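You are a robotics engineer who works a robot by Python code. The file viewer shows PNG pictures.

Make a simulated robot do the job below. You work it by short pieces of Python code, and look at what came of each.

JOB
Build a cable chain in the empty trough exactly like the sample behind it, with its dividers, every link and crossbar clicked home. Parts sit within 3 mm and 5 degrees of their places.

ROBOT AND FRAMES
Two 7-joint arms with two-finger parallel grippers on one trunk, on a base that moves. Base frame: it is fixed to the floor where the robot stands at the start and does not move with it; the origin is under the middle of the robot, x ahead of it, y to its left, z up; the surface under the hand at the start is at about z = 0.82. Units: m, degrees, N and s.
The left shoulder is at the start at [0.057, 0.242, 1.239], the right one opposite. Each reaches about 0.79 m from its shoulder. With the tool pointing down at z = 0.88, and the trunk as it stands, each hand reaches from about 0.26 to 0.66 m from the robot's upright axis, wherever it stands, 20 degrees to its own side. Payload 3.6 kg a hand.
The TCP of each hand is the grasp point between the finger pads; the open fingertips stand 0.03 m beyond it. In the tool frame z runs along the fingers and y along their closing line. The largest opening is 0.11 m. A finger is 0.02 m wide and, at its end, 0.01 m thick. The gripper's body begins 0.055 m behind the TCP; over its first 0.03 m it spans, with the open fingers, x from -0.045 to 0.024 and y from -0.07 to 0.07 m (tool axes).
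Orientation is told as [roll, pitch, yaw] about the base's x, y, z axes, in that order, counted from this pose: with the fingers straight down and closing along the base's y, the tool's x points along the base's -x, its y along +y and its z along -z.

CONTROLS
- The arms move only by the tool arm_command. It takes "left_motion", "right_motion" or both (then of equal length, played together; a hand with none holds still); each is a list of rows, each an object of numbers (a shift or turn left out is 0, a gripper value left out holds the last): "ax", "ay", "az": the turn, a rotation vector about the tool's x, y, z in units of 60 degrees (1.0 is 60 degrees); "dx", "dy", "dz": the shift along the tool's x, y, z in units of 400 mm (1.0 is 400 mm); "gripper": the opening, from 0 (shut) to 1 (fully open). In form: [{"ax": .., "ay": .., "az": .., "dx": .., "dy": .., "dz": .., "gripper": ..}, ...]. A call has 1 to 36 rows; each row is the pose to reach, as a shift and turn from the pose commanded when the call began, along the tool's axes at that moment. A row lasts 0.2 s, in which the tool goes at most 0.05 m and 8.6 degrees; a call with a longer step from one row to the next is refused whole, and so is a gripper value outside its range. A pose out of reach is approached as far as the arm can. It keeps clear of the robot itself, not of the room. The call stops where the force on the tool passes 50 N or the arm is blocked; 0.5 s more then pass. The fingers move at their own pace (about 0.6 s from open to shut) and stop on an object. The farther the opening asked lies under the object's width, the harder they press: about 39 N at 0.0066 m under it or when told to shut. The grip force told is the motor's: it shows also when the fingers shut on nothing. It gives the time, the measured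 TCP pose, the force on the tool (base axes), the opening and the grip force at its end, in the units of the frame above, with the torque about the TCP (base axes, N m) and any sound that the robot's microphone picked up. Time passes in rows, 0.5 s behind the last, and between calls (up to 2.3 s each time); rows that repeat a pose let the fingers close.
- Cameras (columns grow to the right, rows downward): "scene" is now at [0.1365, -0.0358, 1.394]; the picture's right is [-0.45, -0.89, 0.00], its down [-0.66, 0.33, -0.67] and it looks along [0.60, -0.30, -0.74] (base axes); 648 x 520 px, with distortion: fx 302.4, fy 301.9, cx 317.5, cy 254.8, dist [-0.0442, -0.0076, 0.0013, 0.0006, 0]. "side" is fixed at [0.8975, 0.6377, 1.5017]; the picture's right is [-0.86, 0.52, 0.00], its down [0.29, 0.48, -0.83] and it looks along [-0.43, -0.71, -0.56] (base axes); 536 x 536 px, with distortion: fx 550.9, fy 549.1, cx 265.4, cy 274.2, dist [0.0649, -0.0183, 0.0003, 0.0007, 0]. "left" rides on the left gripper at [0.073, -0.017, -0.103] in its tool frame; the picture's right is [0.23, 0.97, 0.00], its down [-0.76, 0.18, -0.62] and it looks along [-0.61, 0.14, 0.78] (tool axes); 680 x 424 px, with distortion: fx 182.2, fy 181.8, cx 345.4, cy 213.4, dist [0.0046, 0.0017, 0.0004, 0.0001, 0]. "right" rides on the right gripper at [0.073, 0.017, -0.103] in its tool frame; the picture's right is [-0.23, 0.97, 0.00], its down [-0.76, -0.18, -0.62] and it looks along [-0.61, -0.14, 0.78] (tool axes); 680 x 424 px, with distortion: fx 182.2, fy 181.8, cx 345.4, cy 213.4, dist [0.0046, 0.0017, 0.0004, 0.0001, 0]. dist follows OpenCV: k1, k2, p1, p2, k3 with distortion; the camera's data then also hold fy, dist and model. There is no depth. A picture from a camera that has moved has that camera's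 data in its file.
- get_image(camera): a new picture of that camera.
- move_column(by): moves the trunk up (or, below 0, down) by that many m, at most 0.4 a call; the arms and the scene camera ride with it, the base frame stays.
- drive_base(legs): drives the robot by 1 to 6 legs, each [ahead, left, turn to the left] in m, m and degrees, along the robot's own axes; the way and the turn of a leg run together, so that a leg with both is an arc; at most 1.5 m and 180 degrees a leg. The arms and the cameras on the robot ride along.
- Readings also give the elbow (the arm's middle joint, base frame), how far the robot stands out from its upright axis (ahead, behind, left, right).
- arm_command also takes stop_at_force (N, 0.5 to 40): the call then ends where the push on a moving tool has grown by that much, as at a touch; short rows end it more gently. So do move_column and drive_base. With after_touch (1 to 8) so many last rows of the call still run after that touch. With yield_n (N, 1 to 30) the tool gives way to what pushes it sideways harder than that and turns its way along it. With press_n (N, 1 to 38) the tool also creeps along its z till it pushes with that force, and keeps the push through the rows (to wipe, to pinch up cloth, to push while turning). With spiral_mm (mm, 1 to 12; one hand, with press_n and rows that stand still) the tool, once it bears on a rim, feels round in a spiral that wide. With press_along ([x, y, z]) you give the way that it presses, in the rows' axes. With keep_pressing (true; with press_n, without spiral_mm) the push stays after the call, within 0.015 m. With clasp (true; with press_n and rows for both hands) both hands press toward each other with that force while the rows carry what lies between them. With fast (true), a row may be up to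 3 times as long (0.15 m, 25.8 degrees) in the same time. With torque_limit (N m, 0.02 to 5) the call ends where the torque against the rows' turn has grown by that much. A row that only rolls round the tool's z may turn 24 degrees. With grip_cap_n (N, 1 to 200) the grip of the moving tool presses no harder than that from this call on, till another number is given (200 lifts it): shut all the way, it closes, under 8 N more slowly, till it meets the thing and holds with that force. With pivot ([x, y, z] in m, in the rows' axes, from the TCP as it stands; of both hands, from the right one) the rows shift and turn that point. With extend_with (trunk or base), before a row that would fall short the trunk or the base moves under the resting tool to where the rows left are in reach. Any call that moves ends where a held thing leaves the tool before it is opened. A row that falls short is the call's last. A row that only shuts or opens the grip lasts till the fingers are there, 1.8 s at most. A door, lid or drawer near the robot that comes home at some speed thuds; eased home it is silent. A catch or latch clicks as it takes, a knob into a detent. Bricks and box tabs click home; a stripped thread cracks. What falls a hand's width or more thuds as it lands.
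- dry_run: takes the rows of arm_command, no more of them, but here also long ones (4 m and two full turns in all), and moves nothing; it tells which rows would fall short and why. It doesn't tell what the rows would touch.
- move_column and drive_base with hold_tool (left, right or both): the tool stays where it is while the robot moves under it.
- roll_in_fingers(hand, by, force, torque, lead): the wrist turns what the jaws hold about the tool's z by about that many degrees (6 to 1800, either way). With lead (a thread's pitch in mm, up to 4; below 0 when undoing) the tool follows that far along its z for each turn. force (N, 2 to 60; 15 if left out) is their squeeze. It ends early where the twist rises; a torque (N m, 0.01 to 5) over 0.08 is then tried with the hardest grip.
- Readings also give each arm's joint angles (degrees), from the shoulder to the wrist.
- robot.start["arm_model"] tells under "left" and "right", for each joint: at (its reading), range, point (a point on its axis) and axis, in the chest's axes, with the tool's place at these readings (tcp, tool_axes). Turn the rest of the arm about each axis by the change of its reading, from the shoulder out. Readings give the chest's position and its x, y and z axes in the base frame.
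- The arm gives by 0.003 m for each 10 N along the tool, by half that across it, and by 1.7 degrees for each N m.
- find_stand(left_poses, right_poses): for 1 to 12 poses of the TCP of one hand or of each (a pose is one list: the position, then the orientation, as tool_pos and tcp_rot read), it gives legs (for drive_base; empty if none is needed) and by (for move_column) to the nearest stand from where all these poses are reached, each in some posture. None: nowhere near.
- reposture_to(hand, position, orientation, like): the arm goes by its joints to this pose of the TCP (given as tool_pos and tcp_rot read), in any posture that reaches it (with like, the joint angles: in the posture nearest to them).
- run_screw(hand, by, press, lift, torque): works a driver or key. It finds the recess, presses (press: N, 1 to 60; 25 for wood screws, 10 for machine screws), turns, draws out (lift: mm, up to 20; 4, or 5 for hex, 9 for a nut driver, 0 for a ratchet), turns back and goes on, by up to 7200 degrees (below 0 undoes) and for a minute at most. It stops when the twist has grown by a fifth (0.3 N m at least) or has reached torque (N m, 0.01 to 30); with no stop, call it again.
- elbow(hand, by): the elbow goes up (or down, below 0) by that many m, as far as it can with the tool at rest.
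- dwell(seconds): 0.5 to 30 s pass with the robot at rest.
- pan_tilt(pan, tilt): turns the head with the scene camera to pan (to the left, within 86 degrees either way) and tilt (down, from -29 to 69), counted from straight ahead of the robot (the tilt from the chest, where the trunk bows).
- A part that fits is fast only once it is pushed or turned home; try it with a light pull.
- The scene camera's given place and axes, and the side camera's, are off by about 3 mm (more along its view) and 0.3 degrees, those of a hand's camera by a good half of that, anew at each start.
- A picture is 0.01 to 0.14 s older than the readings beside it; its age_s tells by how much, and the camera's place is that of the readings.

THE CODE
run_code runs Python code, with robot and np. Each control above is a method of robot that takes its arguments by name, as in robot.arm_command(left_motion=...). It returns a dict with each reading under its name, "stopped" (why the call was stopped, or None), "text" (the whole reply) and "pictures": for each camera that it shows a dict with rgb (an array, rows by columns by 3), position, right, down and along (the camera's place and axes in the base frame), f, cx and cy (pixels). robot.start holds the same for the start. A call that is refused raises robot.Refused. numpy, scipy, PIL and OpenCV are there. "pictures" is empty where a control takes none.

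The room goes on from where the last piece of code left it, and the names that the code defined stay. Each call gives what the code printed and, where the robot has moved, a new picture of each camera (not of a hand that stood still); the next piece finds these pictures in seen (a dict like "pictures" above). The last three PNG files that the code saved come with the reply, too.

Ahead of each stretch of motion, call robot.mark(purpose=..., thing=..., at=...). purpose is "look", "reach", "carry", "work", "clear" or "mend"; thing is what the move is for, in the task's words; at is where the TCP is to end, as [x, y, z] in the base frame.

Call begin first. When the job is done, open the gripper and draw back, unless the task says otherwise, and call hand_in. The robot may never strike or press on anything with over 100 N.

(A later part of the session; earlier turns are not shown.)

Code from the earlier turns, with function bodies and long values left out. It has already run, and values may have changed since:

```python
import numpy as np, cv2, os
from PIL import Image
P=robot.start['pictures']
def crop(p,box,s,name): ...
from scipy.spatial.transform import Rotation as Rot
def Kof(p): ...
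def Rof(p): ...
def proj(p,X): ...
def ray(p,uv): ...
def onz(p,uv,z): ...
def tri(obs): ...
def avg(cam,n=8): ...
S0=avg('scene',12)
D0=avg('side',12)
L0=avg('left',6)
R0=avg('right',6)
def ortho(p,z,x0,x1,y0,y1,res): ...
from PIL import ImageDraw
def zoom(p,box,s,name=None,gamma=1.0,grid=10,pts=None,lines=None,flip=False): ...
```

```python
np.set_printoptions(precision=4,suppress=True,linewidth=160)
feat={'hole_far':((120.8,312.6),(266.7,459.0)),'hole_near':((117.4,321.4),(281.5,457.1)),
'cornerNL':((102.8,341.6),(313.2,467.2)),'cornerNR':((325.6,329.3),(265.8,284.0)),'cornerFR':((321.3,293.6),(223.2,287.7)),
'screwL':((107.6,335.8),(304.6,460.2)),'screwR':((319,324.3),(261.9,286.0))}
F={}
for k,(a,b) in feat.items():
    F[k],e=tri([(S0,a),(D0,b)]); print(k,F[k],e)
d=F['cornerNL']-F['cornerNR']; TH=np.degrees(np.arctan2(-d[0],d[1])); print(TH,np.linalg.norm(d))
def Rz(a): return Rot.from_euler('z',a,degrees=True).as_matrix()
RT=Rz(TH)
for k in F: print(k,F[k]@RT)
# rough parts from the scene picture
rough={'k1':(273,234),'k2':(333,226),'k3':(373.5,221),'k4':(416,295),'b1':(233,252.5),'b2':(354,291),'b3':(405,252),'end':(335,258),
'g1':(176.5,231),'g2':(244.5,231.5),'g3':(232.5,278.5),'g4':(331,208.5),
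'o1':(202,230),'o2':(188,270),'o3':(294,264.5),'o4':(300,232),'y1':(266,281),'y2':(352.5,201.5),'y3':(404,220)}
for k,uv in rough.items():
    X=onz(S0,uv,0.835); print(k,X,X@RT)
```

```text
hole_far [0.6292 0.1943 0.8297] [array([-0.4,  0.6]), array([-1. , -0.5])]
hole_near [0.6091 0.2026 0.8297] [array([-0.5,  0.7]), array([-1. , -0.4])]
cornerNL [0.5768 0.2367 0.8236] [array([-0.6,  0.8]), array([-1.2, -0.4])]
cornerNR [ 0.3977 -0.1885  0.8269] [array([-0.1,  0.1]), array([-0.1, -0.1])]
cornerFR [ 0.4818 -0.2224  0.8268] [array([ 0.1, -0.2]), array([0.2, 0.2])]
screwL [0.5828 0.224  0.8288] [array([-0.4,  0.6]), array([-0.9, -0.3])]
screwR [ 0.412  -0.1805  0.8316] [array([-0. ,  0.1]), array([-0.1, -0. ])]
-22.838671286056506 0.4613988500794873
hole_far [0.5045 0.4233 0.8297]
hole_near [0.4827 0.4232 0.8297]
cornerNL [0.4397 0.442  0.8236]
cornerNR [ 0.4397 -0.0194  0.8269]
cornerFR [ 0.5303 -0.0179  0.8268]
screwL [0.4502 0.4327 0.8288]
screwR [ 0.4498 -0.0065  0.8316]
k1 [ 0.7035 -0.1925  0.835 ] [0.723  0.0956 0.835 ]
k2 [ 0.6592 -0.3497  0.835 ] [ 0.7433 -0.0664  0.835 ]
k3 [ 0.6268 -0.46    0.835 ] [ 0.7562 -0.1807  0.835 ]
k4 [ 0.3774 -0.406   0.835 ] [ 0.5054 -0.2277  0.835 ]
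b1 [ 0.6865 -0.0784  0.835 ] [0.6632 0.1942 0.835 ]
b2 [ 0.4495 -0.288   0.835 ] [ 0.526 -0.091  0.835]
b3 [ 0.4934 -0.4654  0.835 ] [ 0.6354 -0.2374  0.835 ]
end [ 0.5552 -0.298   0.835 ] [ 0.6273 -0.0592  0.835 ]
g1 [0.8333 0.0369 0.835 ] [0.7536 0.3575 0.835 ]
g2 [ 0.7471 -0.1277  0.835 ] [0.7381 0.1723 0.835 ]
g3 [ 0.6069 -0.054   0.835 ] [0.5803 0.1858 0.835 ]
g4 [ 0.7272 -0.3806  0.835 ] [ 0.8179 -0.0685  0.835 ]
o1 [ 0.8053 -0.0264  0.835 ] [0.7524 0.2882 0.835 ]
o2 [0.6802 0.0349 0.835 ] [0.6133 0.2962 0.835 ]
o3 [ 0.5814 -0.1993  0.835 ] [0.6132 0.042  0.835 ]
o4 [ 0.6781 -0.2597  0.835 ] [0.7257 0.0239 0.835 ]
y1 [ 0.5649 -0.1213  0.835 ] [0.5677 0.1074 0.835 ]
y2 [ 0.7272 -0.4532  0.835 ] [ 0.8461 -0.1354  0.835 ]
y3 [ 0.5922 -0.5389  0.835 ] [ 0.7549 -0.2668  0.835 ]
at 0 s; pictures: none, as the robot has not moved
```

```python
from scipy.optimize import least_squares
AM=robot.start['arm_model']
R_DOWN=np.diag([-1.,1,-1])
def Rtool(rpy): return Rot.from_euler('xyz',rpy,degrees=True).as_matrix()@R_DOWN
def rpy_of(R): return Rot.from_matrix(R@R_DOWN).as_euler('xyz',degrees=True)
def rodr(a,t):
    K=np.array([[0,-a[2],a[1]],[a[2],0,-a[0]],[-a[1],a[0],0]]); return np.eye(3)+np.sin(t)*K+(1-np.cos(t))*K@K
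def fk(h,q):
    m=AM[h]; R=np.eye(3); t=np.zeros(3); el=None
    for i in range(7):
        a=np.array(m['axis'][i]); a=a/np.linalg.norm(a); p=np.array(m['point'][i])
        if i==3: el=R@p+t
        Ri=rodr(a,np.radians(q[i]-m['at'][i])); t=t+R@(p-Ri@p); R=R@Ri
    return R@np.array(m['tcp'])+t, R@np.array(m['tool_axes']).T, el
CH=np.array(robot.start['chest axes']).T; CP=np.array(robot.start['chest position'])
p,R,el=fk('right',AM['right']['at']); print(CH@p+CP, rpy_of(CH@R), CH@el+CP)
def ik(h,p,R,q0):
    rg=np.array(AM[h]['range']); 
    def f(q):
        a,B,_=fk(h,q); return np.r_[(a-p)*100,Rot.from_matrix(B@R.T).as_rotvec()*20,(q-q0)*0.0005]
    r=least_squares(f,np.clip(q0,rg[:,0]+4,rg[:,1]-4),bounds=(rg[:,0]+3,rg[:,1]-3),max_nfev=60)
    return r.x,np.linalg.norm(r.fun[:6])
def test(h,stand,dz,X,Y,yaw,z=0.86):
    p=np.array([X-stand[0],Y-stand[1],z-dz]); R=Rtool([0,0,yaw])
    return ik(h,CH.T@(p-CP),CH.T@R,np.array(AM[h]['at']))
tg={'t0':(0.494,0.35,90),'t7':(0.494,0.04,90),'k1':(0.723,0.096,0),'k2':(.743,-.066,90),'k3':(.756,-.18,200),'k4':(.505,-.228,-65),'b1':(.663,.194,90),'b3':(.635,-.237,95),
'g1':(.754,.357,0),'g2':(.738,.172,45),'g4':(.818,-.068,135),'o1':(.752,.288,0),'o2':(.613,.296,90),'y2':(.846,-.135,0),'y3':(.755,-.267,90)}
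for stand,dz in [((0.18,0.18),0),((0.18,0.18),-0.1),((0.2,0.25),-0.1)]:
    print(stand,dz)
    for k,v in tg.items():
        q,e=test('right',stand,dz,*v); print('  ',k,np.round(e,2),np.round(q))
def Tw(X,Y,z): return RT@np.array([X,Y,z])
def pose(X,Y,yaw,z=0.86): return list(map(float,Tw(X,Y,z)))+[0,0,float((yaw+TH+180)%360-180)]
for ks in (['t0','t7','k1','k2','k3','k4','b1','b3'],['t0','t7','k1','k2','k3','k4','b1','b3','g4','y2','y3','g2'],['t0','t7','g1','o1','o2','g4','y2']):
    r=robot.find_stand(right_poses=[pose(*tg[k]) for k in ks]); print(r['text'] if r else r)
```

```text
[ 0.3533 -0.4425  1.1767] [-0.1229 -0.2707  0.1221] [ 0.1149 -0.5498  1.2411]
(0.18, 0.18) 0
   t0 0.0 [  57.  -18.  -87.   72.   87. -113.   35.]
   t7 0.0 [  38.   37.  -65.  124.   88. -125.   26.]
   k1 0.0 [  65.   11.  -71.   62.   91. -103.   79.]
   k2 0.0 [  56.   25.  -50.   64.   86. -110.  -28.]
   k3 0.0 [  57.   -5.   42.   52.    4. -114.  169.]
   k4 0.0 [ 39.  81. -66. 116.  89. -77. 125.]
   b1 0.0 [  63.    2.  -75.   68.   89. -107.    6.]
   b3 0.0 [  31.   50.  -28.   88.   91. -112.  -43.]
   g1 7.54 [ 74. -20. -90.  32.  92. -74.  75.]
   g2 0.0 [ 72.  -5. -80.  40.  94. -95.  29.]
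   g4 0.56 [  74.    4.  -44.   11.   70.  -89. -105.]
   o1 3.88 [ 75. -20. -90.  25.  97. -80.  70.]
   o2 0.0 [  64.  -13.  -82.   59.   89. -104.   13.]
   y2 2.86 [ 74.  10. -47.  11.  72. -84.  22.]
   y3 0.0 [ 67.  36. -61.  37.  96. -93. -65.]
(0.18, 0.18) -0.1
   t0 0.0 [  69.  -18.  -83.   81.  106. -125.   49.]
   t7 0.0 [  44.   33.  -55.  134.  129. -161.   60.]
   k1 0.0 [  70.   14.  -64.   73.  103. -124.   94.]
   k2 0.0 [  64.   29.  -49.   74.  102. -129.  -12.]
   k3 6.0 [  87.   17. -123.    5.  161. -101.  169.]
   k4 0.0 [ 55.  90. -67. 126. 105. -90. 129.]
   b1 0.0 [  70.    4.  -69.   78.  104. -126.   20.]
   b3 0.0 [  32.   40.   -6.   97.  116. -161.  -14.]
   g1 6.12 [ 85. -20. -90.  35. 105. -86.  81.]
   g2 0.0 [  76.   -0.  -69.   55.  100. -116.   44.]
   g4 0.0 [  78.   16.  -59.   37.   95. -111.  -83.]
   o1 2.36 [ 86. -20. -90.  28. 110. -94.  77.]
   o2 0.0 [  72.  -11.  -76.   70.  103. -121.   27.]
   y2 1.2 [ 85.  11. -61.  11.  91. -99.  28.]
   y3 0.0 [  68.   42.  -48.   53.   99. -116.  -49.]
(0.2, 0.25) -0.1
   t0 0.0 [  66.   -6.  -83.  102.  111. -132.   60.]
   t7 0.13 [  30.   44.  -39.  141.  129. -161.   50.]
   k1 0.0 [  64.   25.  -58.   85.  106. -130.   95.]
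   k2 0.0 [  58.   37.  -42.   79.  104. -131.  -17.]
   k3 3.41 [ 107.   40. -144.   53.  156.  -72.  169.]
   k4 0.0 [ 63.  99. -78. 119. 107. -82. 111.]
   b1 0.0 [  62.   15.  -61.   93.  109. -137.   27.]
   b3 0.0 [  28.   42.    6.   92.  113. -161.  -27.]
   g1 1.37 [ 86. -20. -90.  30. 111. -97.  80.]
   g2 0.0 [  68.   12.  -61.   74.  102. -127.   51.]
   g4 0.0 [  75.   27.  -57.   48.   99. -114.  -83.]
   o1 0.0 [  79.   -8.  -74.   46.  102. -111.   87.]
   o2 0.0 [  65.    2.  -70.   90.  108. -135.   38.]
   y2 0.68 [  84.   18.  -57.   11.   90. -100.   22.]
   y3 0.0 [  69.   46.  -47.   46.   98. -113.  -61.]
legs: [[0.15, 0.075, 0.0]]
by: -0.1
legs: [[0.15, -0.075, 0.0], [0.0, 0.0, 30.0]]
by: 0.0
legs: [[0.3, 0.0, 0.0], [0.0, 0.0, 30.0]]
by: 0.1
at 0 s; pictures: scene, side
```

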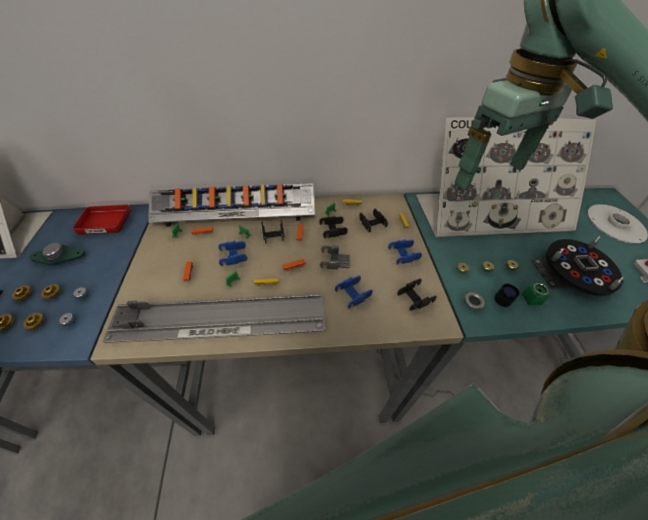

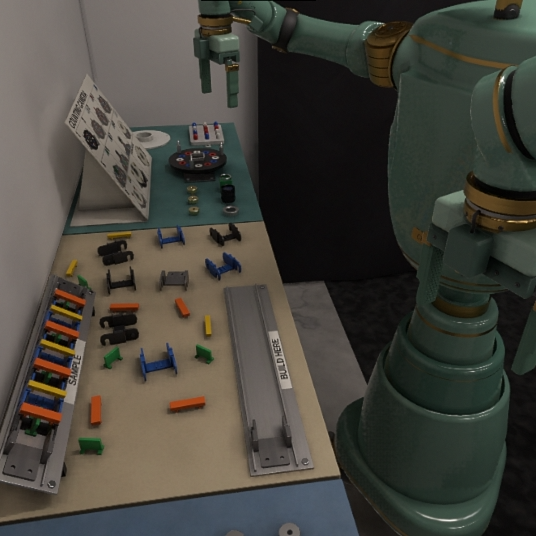

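```python
def near_axis(p,uv):
    d=ray(p,uv)[0]; o=p['position']; t=-(o[:2]@d[:2])/(d[:2]@d[:2]); X=o+t*d; return np.linalg.norm(X[:2]),X
for uv in [(398,90),(390,150),(388,210),(395,250),(412,278),(415,310),(395,325),(381,355),(360,398),(338,425),(338,450)]:
    print(uv,near_axis(D0,uv))
zoom(D0,(300,0,536,536),2,'a.png',0.6,grid=20)
zoom(R0,(320,40,680,280),4,'b.png',0.8,grid=20,flip=True)
zoom(L0,(0,0,300,240),4,'c.png',0.7,grid=20,flip=True)
```

```text
(398, 90) (np.float64(0.1963295314073608), array([ 0.1404, -0.1372,  1.2079]))
(390, 150) (np.float64(0.1956931365642409), array([ 0.1399, -0.1368,  1.0912]))
(388, 210) (np.float64(0.18292470210978037), array([ 0.1293, -0.1294,  0.958 ]))
(395, 250) (np.float64(0.15579613010725815), array([ 0.1073, -0.113 ,  0.8597]))
(412, 278) (np.float64(0.1092813589364447), array([ 0.0718, -0.0824,  0.7894]))
(415, 310) (np.float64(0.08977351099157534), array([ 0.0578, -0.0687,  0.7005]))
(395, 325) (np.float64(0.12897328794198357), array([ 0.0865, -0.0957,  0.648 ]))
(381, 355) (np.float64(0.1507784454360363), array([ 0.1033, -0.1098,  0.5471]))
(360, 398) (np.float64(0.1883456950623433), array([ 0.1337, -0.1326,  0.3881]))
(338, 425) (np.float64(0.23892418752584338), array([ 0.1774, -0.1601,  0.2793]))
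(338, 450) (np.float64(0.23163128372556824), array([ 0.1709, -0.1564,  0.1723]))
at 0 s; pictures: a.png, b.png, c.png
```

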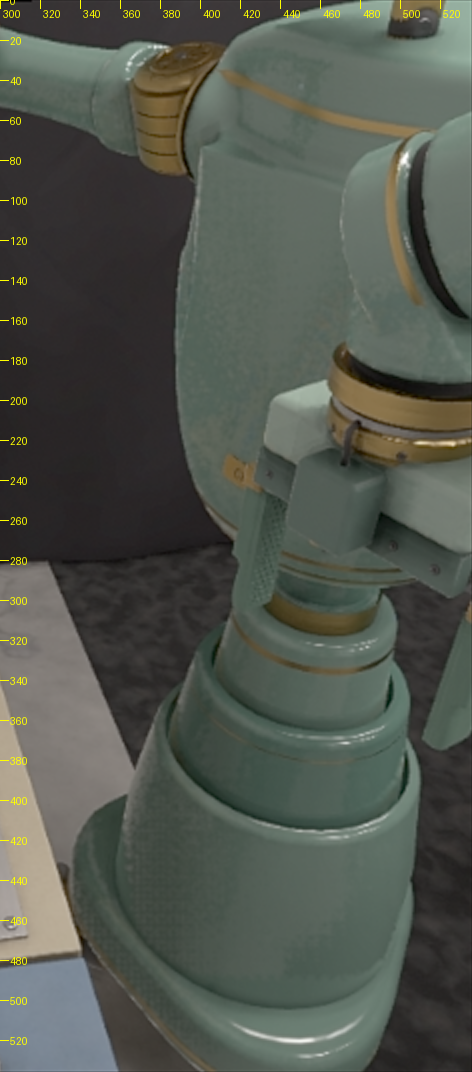

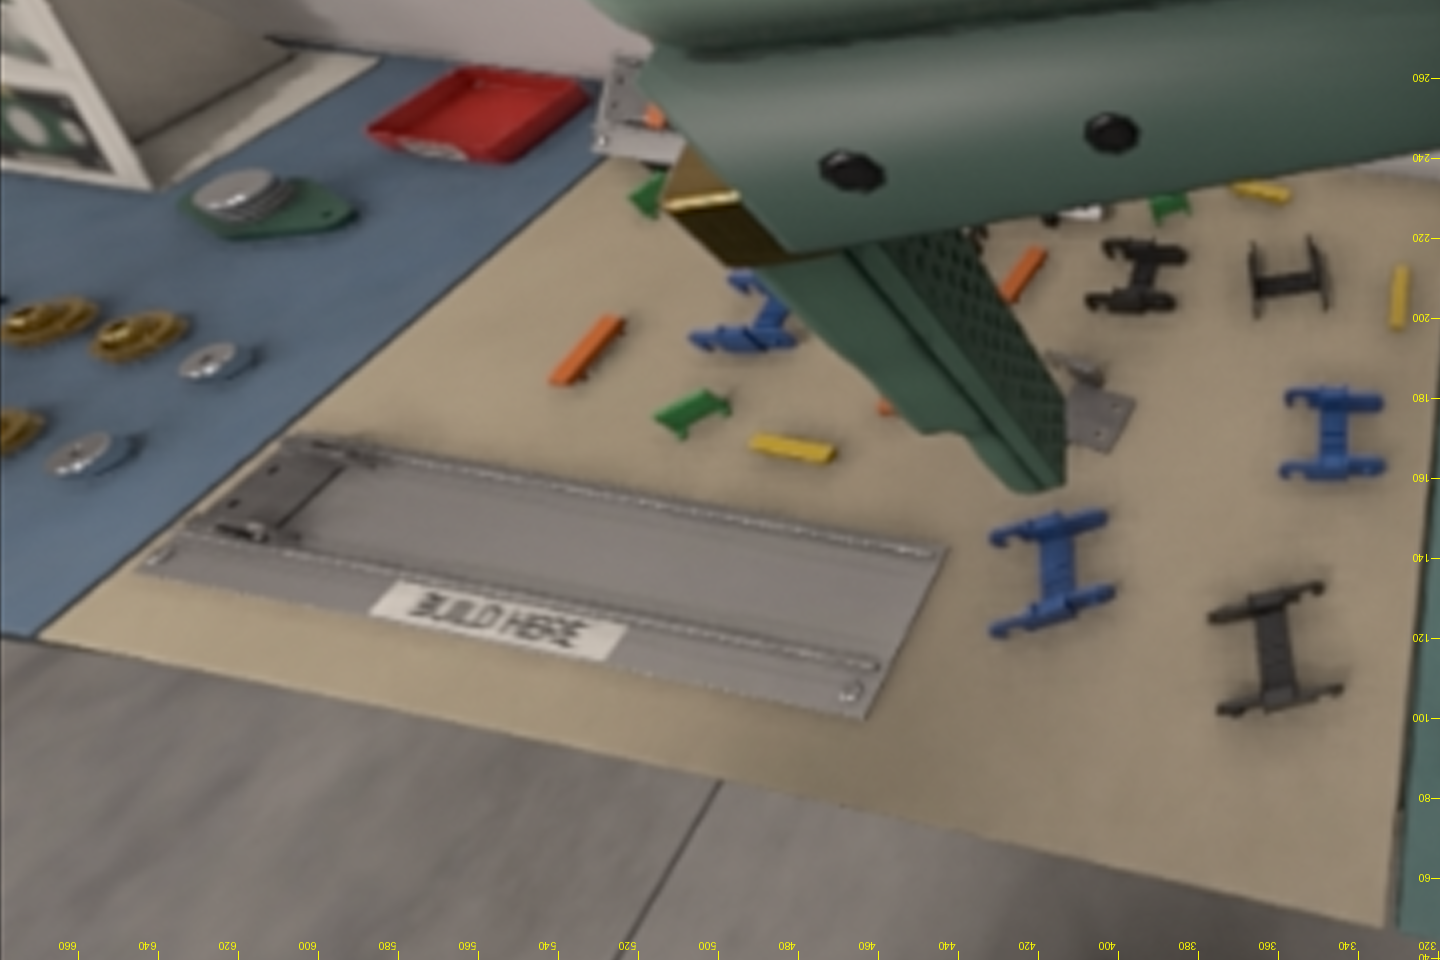

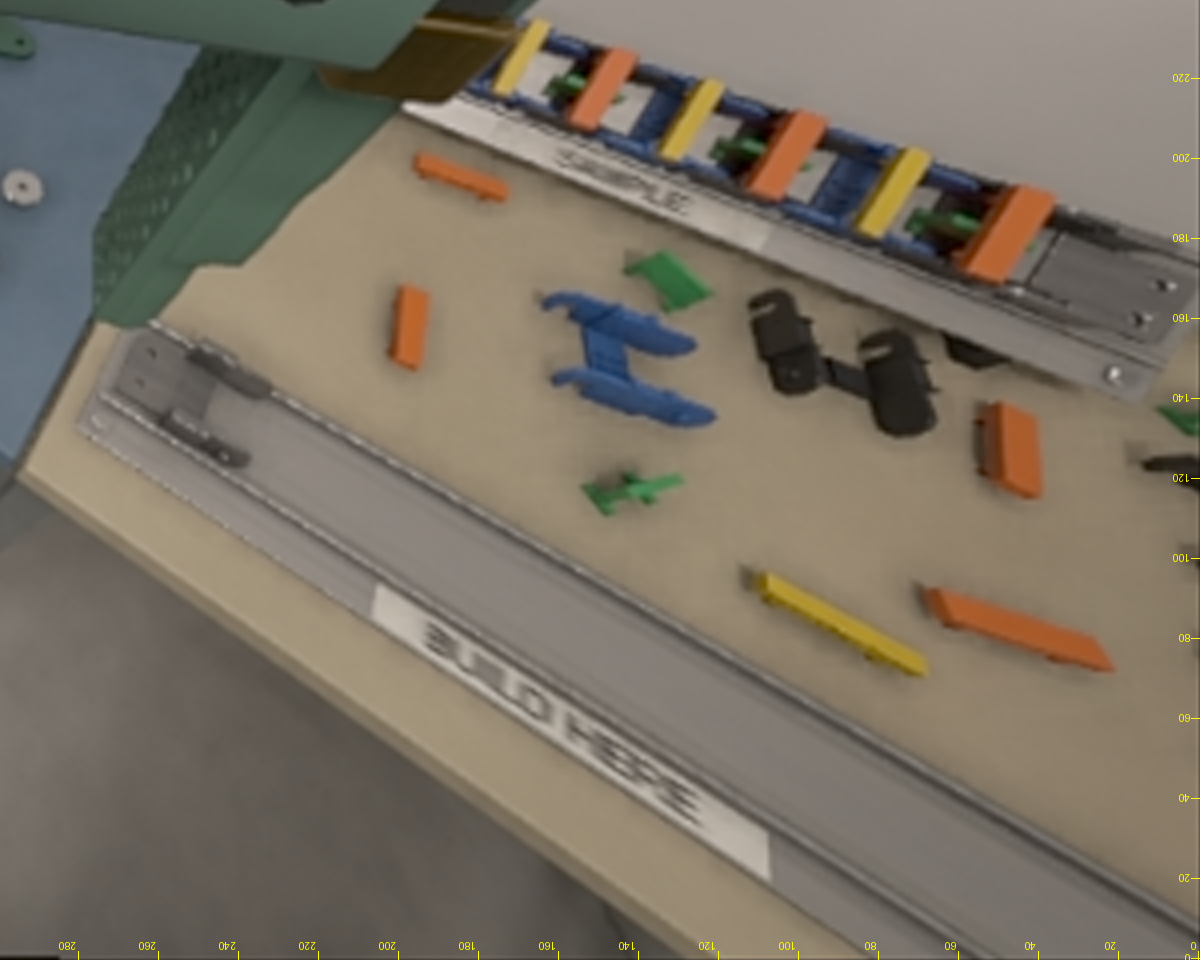

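```python
zoom(S0,(280,105,480,255),7,'a.png',0.7)
zoom(D0,(40,60,200,320),5,'b.png',0.7)
zoom(S0,(135,170,325,250),8,'c.png',0.8)
```

```text
at 0 s; pictures: a.png, b.png, c.png
```

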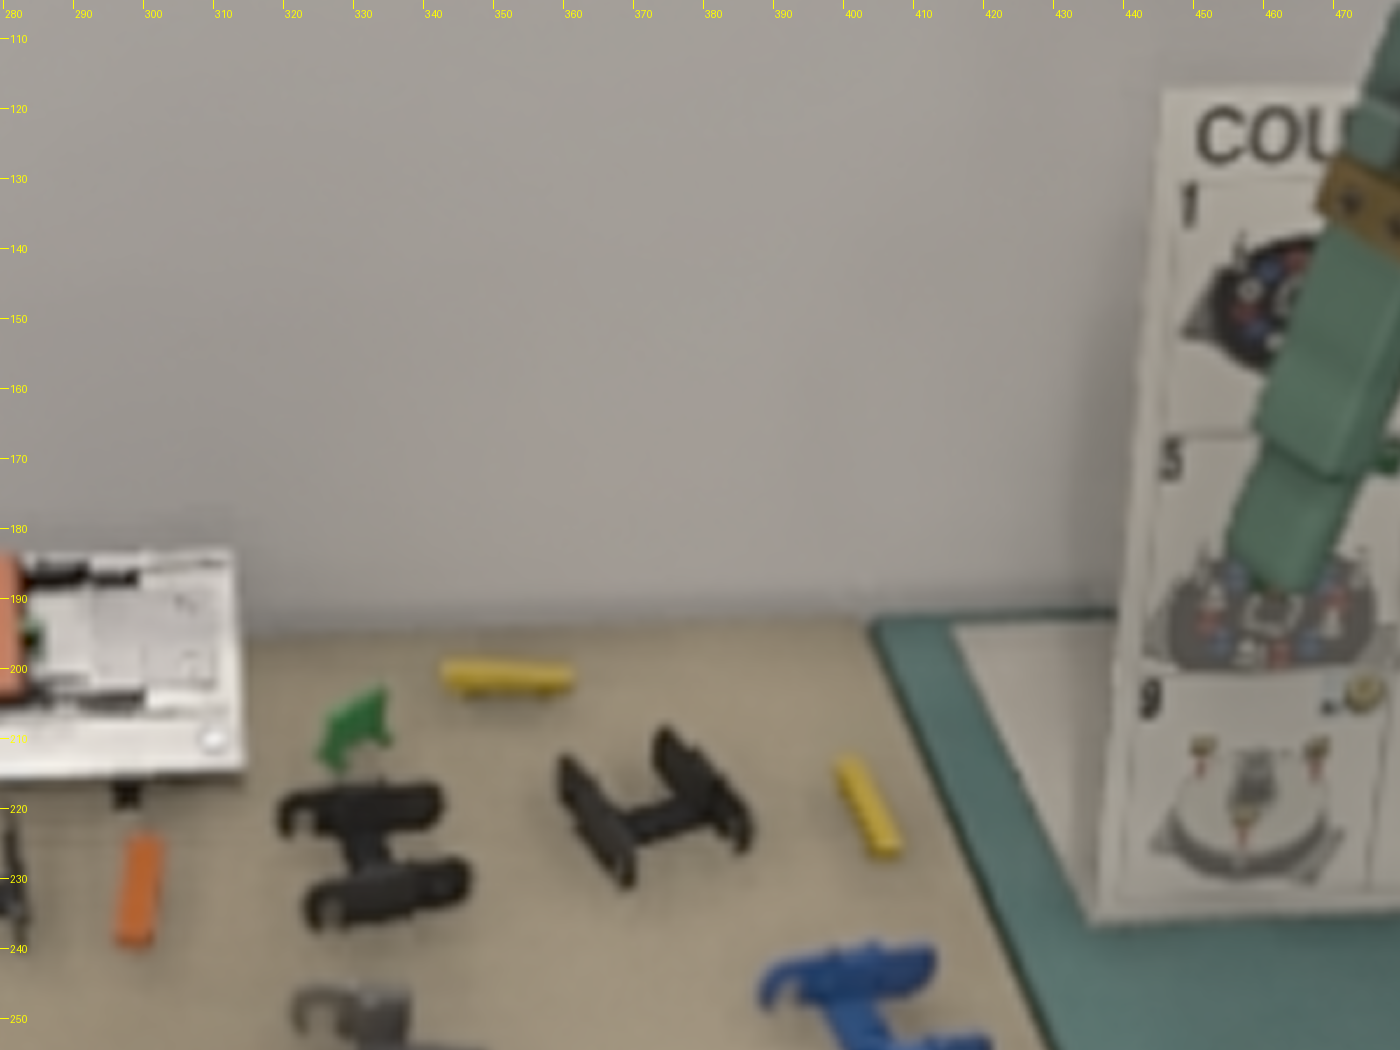

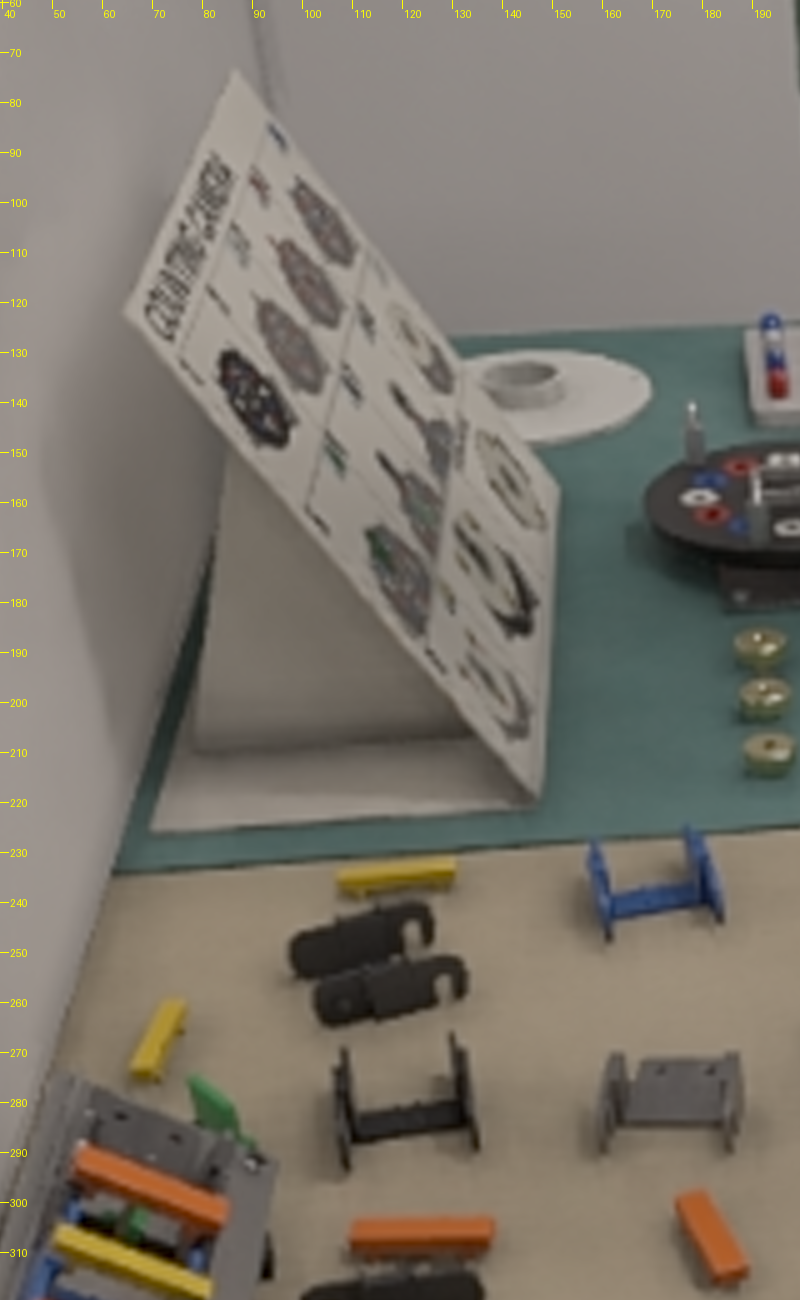

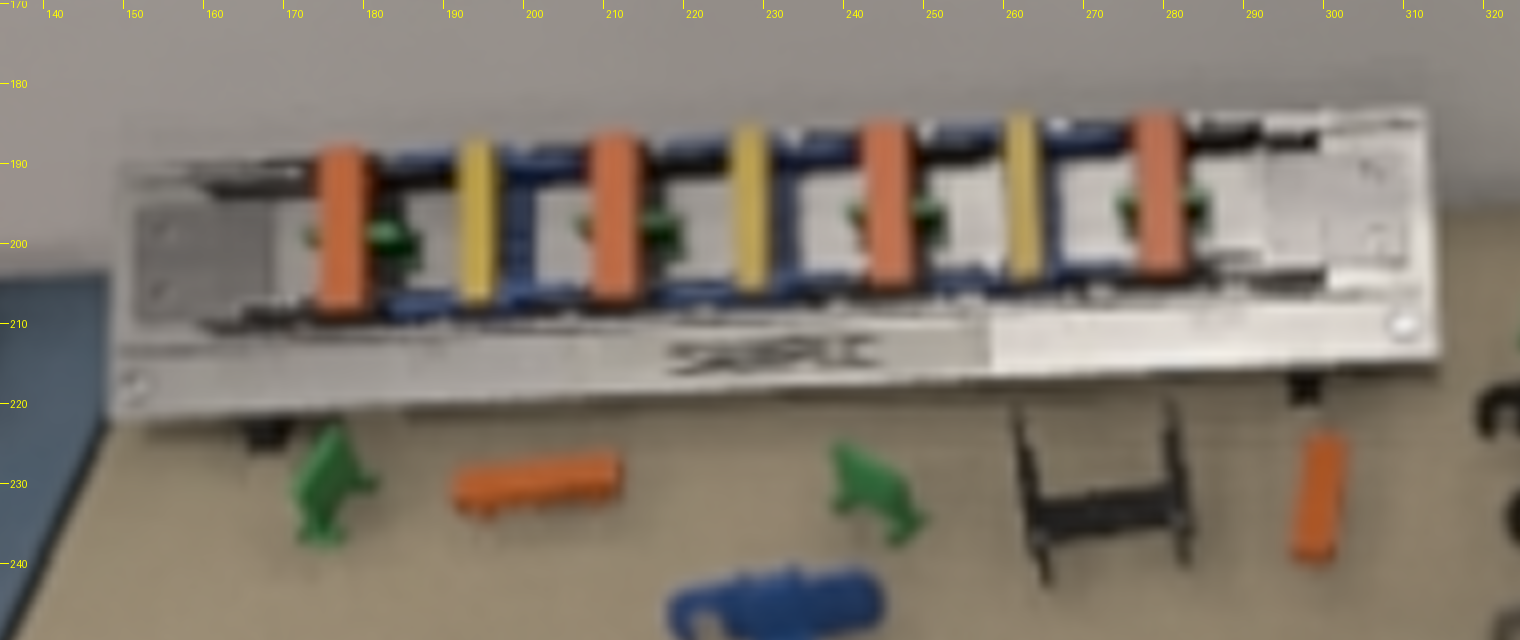

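```python
for k,(a,b) in {'card_top':((445.6,117),(64.5,122)),'card_bot':((435.3,236.5),(147.5,220)),'table_back':((403,193),(62,234.5)),
 'samp_NR':((314.5,214.2),(95,292)),'samp_FR':((312.7,183),(52.5,274.5)),'samp_NL':((148,221.5),(57,493)),
 'bar1_far':((177,188.3),(22.5,405.5)),'bar1_near':((177.4,208),(60.3,417.5)),'bar7_far':((279,184),(56,290)),'bar7_near':((279.8,203.4),(84.6,301.7))}.items():
    X,e=tri([(S0,a),(D0,b)]); print(k,X@RT,e)
def rows_for(p0,R0,poses,grips=None):
    out=[]
    for i,(p,R) in enumerate(poses):
        d=R0.T@(p-p0)/0.4; a=Rot.from_matrix(R0.T@R).as_rotvec(degrees=True)/60
        r=dict(dx=d[0],dy=d[1],dz=d[2],ax=a[0],ay=a[1],az=a[2]); r={k:float(v) for k,v in r.items()}
        if grips is not None and grips[i] is not None: r['gripper']=float(grips[i])
        out.append(r)
    return out
p0=np.array(robot.start['right_tool_pos']); R0_=Rtool(robot.start['right_tcp_rot'])
def virt(stand,X,Y,yaw,z):
    sx,sy,hd,dz=stand
    p=Rz(-hd)@np.array([X-sx,Y-sy,z-dz])+np.array([0.003,0.003,0]); return p,Rtool([0,0,yaw-hd])
st=(0.15,0.25,25,-0.08)
seq=[virt(st,.505,-.2,0,0.95),virt(st,*tg['k4'],0.86),virt(st,.5,-.1,0,0.95),virt(st,*tg['t7'],0.86),virt(st,*tg['t0'],0.86)]
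r=robot.dry_run(right_motion=rows_for(p0,R0_,seq)); print(r)
```

```text
card_top [ 0.8476 -0.3432  1.086 ] [array([ 0.4, -1.1]), array([0.5, 1.1])]
card_bot [ 0.6957 -0.3402  0.8278] [array([ 0.4, -1. ]), array([0.7, 0.9])]
table_back [ 0.9012 -0.3071  0.8206] [array([ 0.3, -0.8]), array([0.6, 0.9])]
samp_NR [ 0.7902 -0.0194  0.8412] [array([ 0.1, -0.4]), array([0.4, 0.4])]
samp_FR [ 0.8627 -0.0186  0.8935] [array([-0.1,  0.2]), array([-0.2, -0.2])]
samp_NL [0.7897 0.4435 0.8421] [array([-0.1,  0.3]), array([-0.6, -0.4])]
bar1_far [0.8362 0.3495 0.9151] [array([-0.,  0.]), array([-0., -0.])]
bar1_near [0.7926 0.3488 0.8822] [array([-0. ,  0.1]), array([-0.1, -0.1])]
bar7_far [0.8353 0.0737 0.9163] [array([ 0.2, -0.6]), array([0.7, 0.8])]
bar7_near [0.7911 0.0736 0.8848] [array([ 0.2, -0.7]), array([0.7, 0.8])]
{'stopped': None, 'text': 'right hand would fall short: row 4, 5 (row 4: joint 4 at its end (1 is at the shoulder); short by 0.147 m and 79.0 degrees; another posture of the arm reaches the last pose; with extend_with the robot looks for a place from which the rows are in reach)', 'right hand would fall short': 'row 4, 5 (row 4: joint 4 at its end (1 is at the shoulder); short by 0.147 m and 79.0 degrees; another posture of the arm reaches the last pose; with extend_with the robot looks for a place from which the rows are in reach)', 'pictures': {}}
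at 0 s; pictures: scene, side
```

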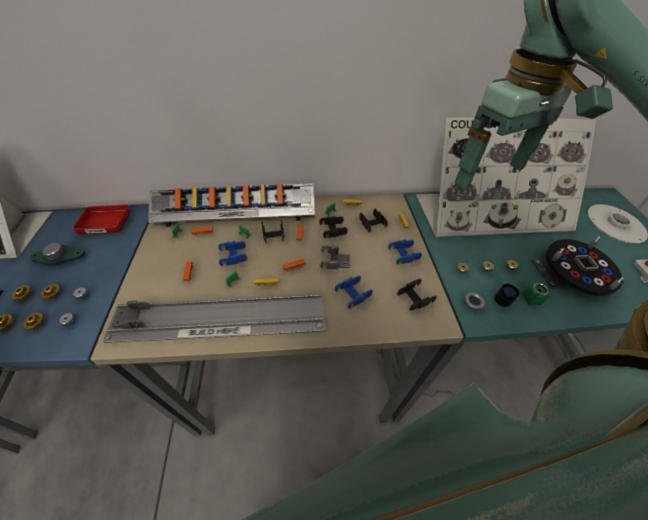

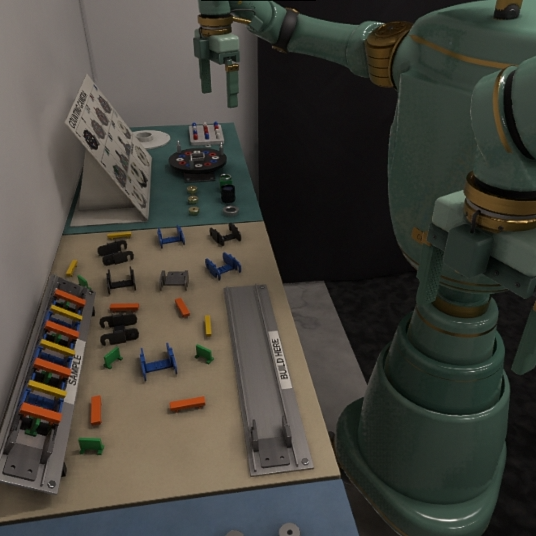

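```python
import time
def interp_T(a,b,n):
    a=np.array(a,float);b=np.array(b,float); return [a+(b-a)*(i+1)/n for i in range(n)]
def dry(st,wps):
    seq=[virt(st,*w) for w in wps]
    r=robot.dry_run(right_motion=rows_for(p0,R0_,seq)); return r['text']
t=time.time()
for st in [(0.15,0.18,0,0),(0.17,0.18,0,0),(0.15,0.2,0,-0.06),(0.13,0.15,15,-0.05),(0.11,0.13,23,-0.05),(0.15,0.2,10,-0.03),(0.19,0.22,0,-0.03),(0.19,0.26,-10,-0.05)]:
    print(st)
    print('   ',dry(st,[(.65,-.1,20,1.0),(.6,0.0,60,0.95),(.494,.027,90,.93),(.494,.027,90,.86),(.494,.2,90,.86),(.494,.3,90,.86),(.494,.35,90,.86),(.494,.35,90,.95)])[:200])
print(time.time()-t)
```

```text
(0.15, 0.18, 0, 0)
    every row is in reach
(0.17, 0.18, 0, 0)
    every row is in reach
(0.15, 0.2, 0, -0.06)
    every row is in reach
(0.13, 0.15, 15, -0.05)
    every row is in reach
(0.11, 0.13, 23, -0.05)
    every row is in reach
(0.15, 0.2, 10, -0.03)
    every row is in reach
(0.19, 0.22, 0, -0.03)
    every row is in reach
(0.19, 0.26, -10, -0.05)
    every row is in reach
3.3467047214508057
at 0 s; pictures: scene, side
```

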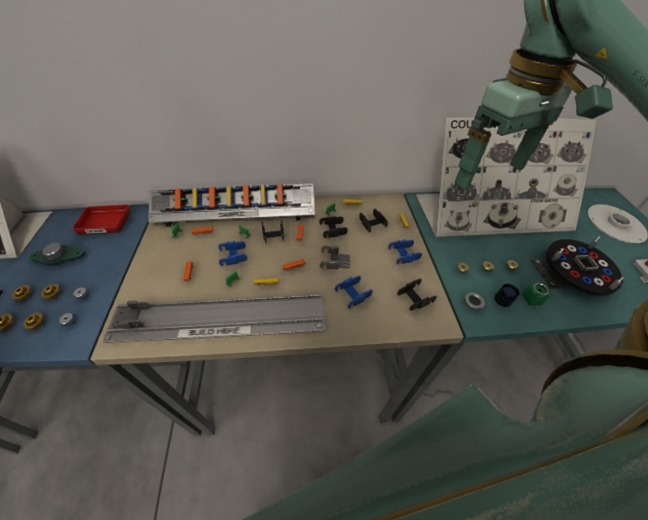

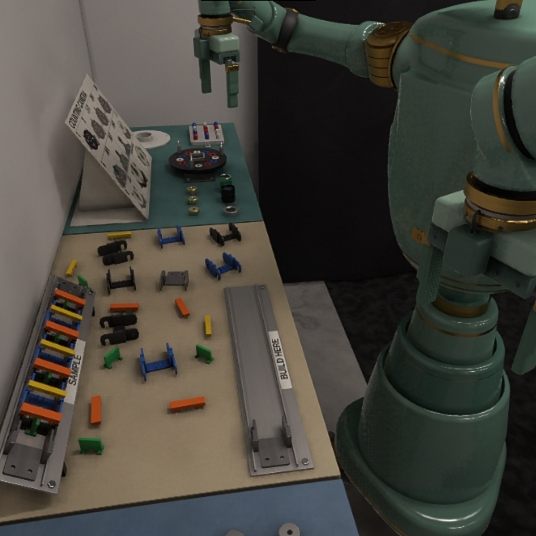

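```python
def Rlean(yaw,lean): # lean>0: fingers point forward (tool -x side), body falls back toward the camera side
    return Rz(yaw)@Rot.from_euler('y',-lean,degrees=True).as_matrix()@R_DOWN
def virt(stand,X,Y,yaw,z,lean=0):
    sx,sy,hd,dz=stand
    p=Rz(-hd)@np.array([X-sx,Y-sy,z-dz])+np.array([0.003,0.003,0]); return p,Rlean(yaw-hd,lean)
picks={'k1':(0.723,0.096,5,0),'k2':(.743,-.066,95,0),'k3':(.756,-.18,203,0),'k4':(.505,-.228,-67,0),'b3':(.635,-.237,100,0),
'g1':(.754,.357,5,0),'g4':(.818,-.068,-45,15),'o1':(.752,.288,5,0),'y2':(.846,-.135,0,12),'y3':(.755,-.267,-85,0)}
for st in [(0.18,0.22,10,-0.05),(0.17,0.23,15,-0.03),(0.19,0.22,5,-0.05),(0.18,0.2,15,-0.03),(0.18,0.2,5,-0.03)]:
    print(st)
    print('   trough',dry(st,[(.65,-.1,20,1.0),(.6,0.0,60,0.95),(.494,.027,90,.93),(.494,.027,90,.86),(.494,.2,90,.86),(.494,.3,90,.86),(.494,.35,90,.86),(.494,.35,90,.95)])[:200])
    for k,(X,Y,yaw,ln) in picks.items():
        tx=dry(st,[(.6,0.0,60,0.95),(.494,.2,90,.93),((X+.494)/2,(Y+.2)/2,(yaw+90)/2,.94),(X,Y,yaw,.92,ln),(X,Y,yaw,.86,ln),(X,Y,yaw,.92,ln),((X+.494)/2,(Y+.2)/2,(yaw+90)/2,.94),(.494,.2,90,.93)])
        if 'every' not in tx: print('   ',k,tx[20:170])
```

```text
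(0.18, 0.22, 10, -0.05)
   trough right hand would fall short: row 3 (row 3: joint 4 at its end (1 is at the shoulder); short by 0.012 m and 3.0 degrees; another posture of the arm reaches the last pose; with extend_with the robot loo
    k3 l short: row 4, 5, 6, 7 (row 4: joint 3, 7 at its end (1 is at the shoulder); short by 0.016 m and 22.0 degrees; another posture of the arm reaches th
    k4 l short: row 3, 4, 7, 8 (row 3: joint 4 at its end (1 is at the shoulder); short by 0.085 m and 31.0 degrees; another posture of the arm reaches the l
    g1 l short: row 4, 5, 6 (row 4: joint 2 at its end (1 is at the shoulder); short by 0.006 m and 1.0 degrees; another posture of the arm reaches the last 
(0.17, 0.23, 15, -0.03)
   trough right hand would fall short: row 3 (row 3: joint 4 at its end (1 is at the shoulder); short by 0.019 m and 5.0 degrees; another posture of the arm reaches the last pose; with extend_with the robot loo
    k3 l short: row 4, 5, 6, 7 (row 4: joint 3, 7 at its end (1 is at the shoulder); short by 0.015 m and 21.0 degrees; another posture of the arm reaches th
    k4 l short: row 3, 4, 7, 8 (row 3: joint 4 at its end (1 is at the shoulder); short by 0.108 m and 39.0 degrees; another posture of the arm reaches the l
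(0.19, 0.22, 5, -0.05)
   trough every row is in reach
    k3 l short: row 4, 5, 6, 7 (row 4: joint 3, 7 at its end (1 is at the shoulder); short by 0.013 m and 18.0 degrees; another posture of the arm reaches th
    g1 l short: row 4, 5, 6 (row 4: joint 2 at its end (1 is at the shoulder); short by 0.02 m and 5.0 degrees; another posture of the arm reaches the last p
(0.18, 0.2, 15, -0.03)
   trough right hand would fall short: row 3, 4 (row 3: joint 4 at its end (1 is at the shoulder); short by 0.025 m and 7.0 degrees; another posture of the arm reaches the last pose; with extend_with the robot 
    k3 l short: row 4, 5, 6, 7 (row 4: joint 3, 7 at its end (1 is at the shoulder); short by 0.021 m and 29.0 degrees; another posture of the arm reaches th
    k4 l short: row 3, 4, 7, 8 (row 3: joint 4 at its end (1 is at the shoulder); short by 0.103 m and 37.0 degrees; another posture of the arm reaches the l
    g1 l short: row 5, 6 (row 5: the arm is stretched; short by 0.051 m and 0.0 degrees; another posture of the arm reaches the last pose; with extend_with t
(0.18, 0.2, 5, -0.03)
   trough every row is in reach
    k3 l short: row 4, 5, 6, 7 (row 4: joint 3, 7 at its end (1 is at the shoulder); short by 0.012 m and 18.0 degrees; another posture of the arm reaches th
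    g1 l short: row 4, 5, 6, 7 (row 4: joint 2 at its end (1 is at the shoulder); short by 0.044 m and 12.0 degrees; another posture of the arm reaches the l
    o1 l short: row 5, 6 (row 5: joint 2 at its end (1 is at the shoulder); short by 0.04 m and 0.0 degrees; another posture of the arm reaches the last pose
at 0 s; pictures: scene, side
```

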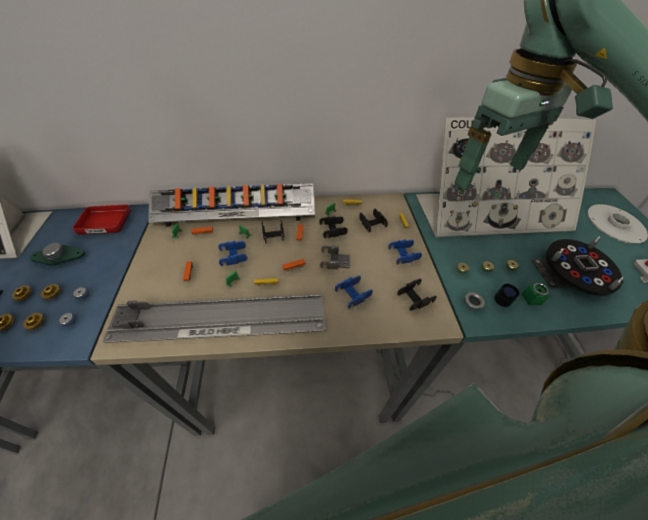

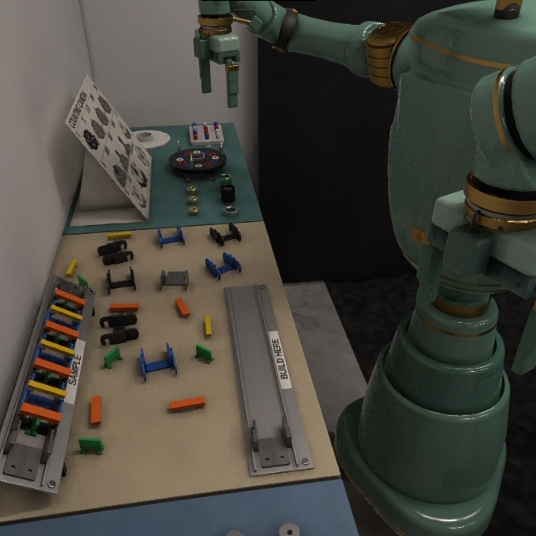

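```python
def rows_for(p0,R0,poses,grips=None):
    out=[]; prev=np.zeros(3)
    for i,(p,R) in enumerate(poses):
        d=R0.T@(p-p0)/0.4; a=Rot.from_matrix(R0.T@R).as_rotvec(degrees=True)
        n=np.linalg.norm(a)
        if n>1e-6:
            a=min([a,a*(n-360)/n,a*(n+360)/n],key=lambda v:np.linalg.norm(v-prev))
        prev=a; a=a/60
        r=dict(dx=d[0],dy=d[1],dz=d[2],ax=a[0],ay=a[1],az=a[2]); r={k:float(v) for k,v in r.items()}
        if grips is not None and grips[i] is not None: r['gripper']=float(grips[i])
        out.append(r)
    return out
picks['g1']=(.754,.357,5,0)
for st in [(0.185,0.245,3,-0.05),(0.18,0.26,3,-0.05),(0.18,0.26,0,-0.06),(0.175,0.25,6,-0.05)]:
    print(st)
    print('   trough',dry(st,[(.65,-.1,20,1.0),(.6,0.0,60,0.95),(.494,.027,90,.93),(.494,.027,90,.86),(.494,.2,90,.86),(.494,.3,90,.86),(.494,.35,90,.86),(.494,.35,90,.95)])[:200])
    for k,(X,Y,yaw,ln) in picks.items():
        tx=dry(st,[(.6,0.0,60,0.95),(.494,.2,90,.93),((X+.494)/2,(Y+.2)/2,(yaw+90)/2,.94),(X,Y,yaw,.92,ln),(X,Y,yaw,.86,ln),(X,Y,yaw,.92,ln),((X+.494)/2,(Y+.2)/2,(yaw+90)/2,.94),(.494,.2,90,.93)])
        if 'every' not in tx: print('   ',k,tx[20:170])
```

```text
(0.185, 0.245, 3, -0.05)
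   trough every row is in reach
    g1 l short: row 4, 5, 6 (row 4: joint 2 at its end (1 is at the shoulder); short by 0.018 m and 5.0 degrees; another posture of the arm reaches the last 
(0.18, 0.26, 3, -0.05)
   trough every row is in reach
    g1 l short: row 4, 5, 6 (row 4: joint 2 at its end (1 is at the shoulder); short by 0.012 m and 3.0 degrees; another posture of the arm reaches the last 
(0.18, 0.26, 0, -0.06)
   trough every row is in reach
    g1 l short: row 4, 5, 6 (row 4: joint 2 at its end (1 is at the shoulder); short by 0.026 m and 7.0 degrees; another posture of the arm reaches the last 
    y2 l short: row 5 (row 5: the arm is stretched; short by 0.011 m and 0.0 degrees; another posture of the arm reaches the last pose; with extend_with the 
    y3 l short: row 5 (row 5: the arm is stretched; short by 0.011 m and 0.0 degrees; another posture of the arm reaches the last pose; with extend_with the 
(0.175, 0.25, 6, -0.05)
   trough every row is in reach
    g1 l short: row 4, 5, 6 (row 4: joint 2 at its end (1 is at the shoulder); short by 0.009 m and 2.0 degrees; another posture of the arm reaches the last
at 0 s; pictures: scene, side
```

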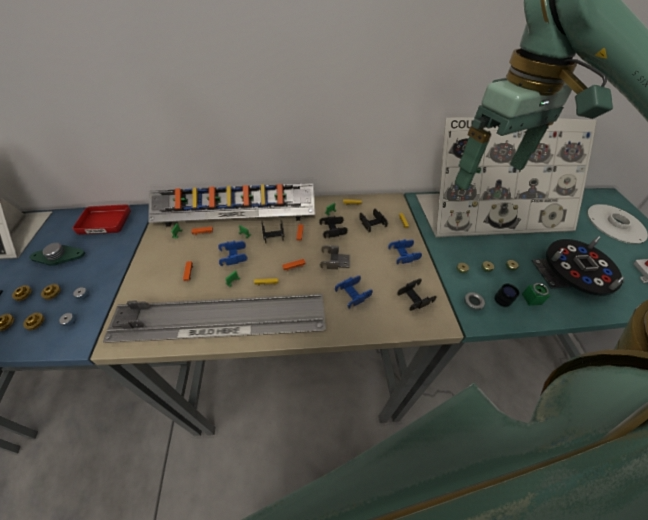

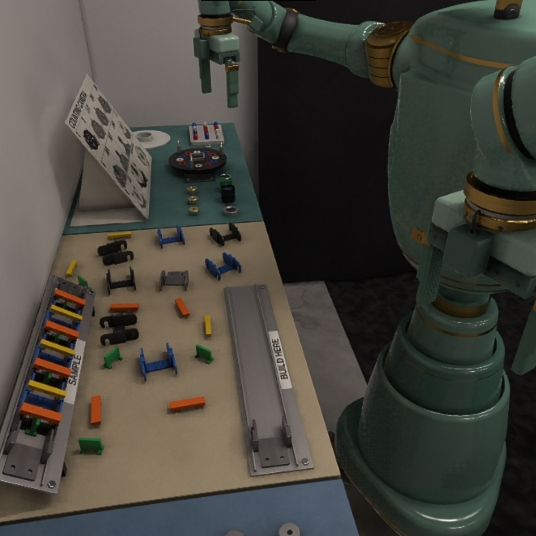

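```python
for uv in [(205,434),(215,432),(192,432),(382,421),(395,421),(178,392),(200,385)]:
    print(uv,onz(S0,uv,0.0)@RT)
print(onz(S0,(20,258),0.825)@RT)
zoom(S0,(0,330,330,520),4,'a.png',0.6,grid=20)
```

```text
(205, 434) [0.4342 0.4587 0.    ]
(215, 432) [0.4397 0.4183 0.    ]
(192, 432) [0.4442 0.514  0.    ]
(382, 421) [ 0.4357 -0.2753  0.    ]
(395, 421) [ 0.4312 -0.3299  0.    ]
(178, 392) [0.6106 0.6073 0.    ]
(200, 385) [0.6367 0.5133 0.    ]
[0.6939 0.7716 0.825 ]
at 0 s; pictures: a.png
```

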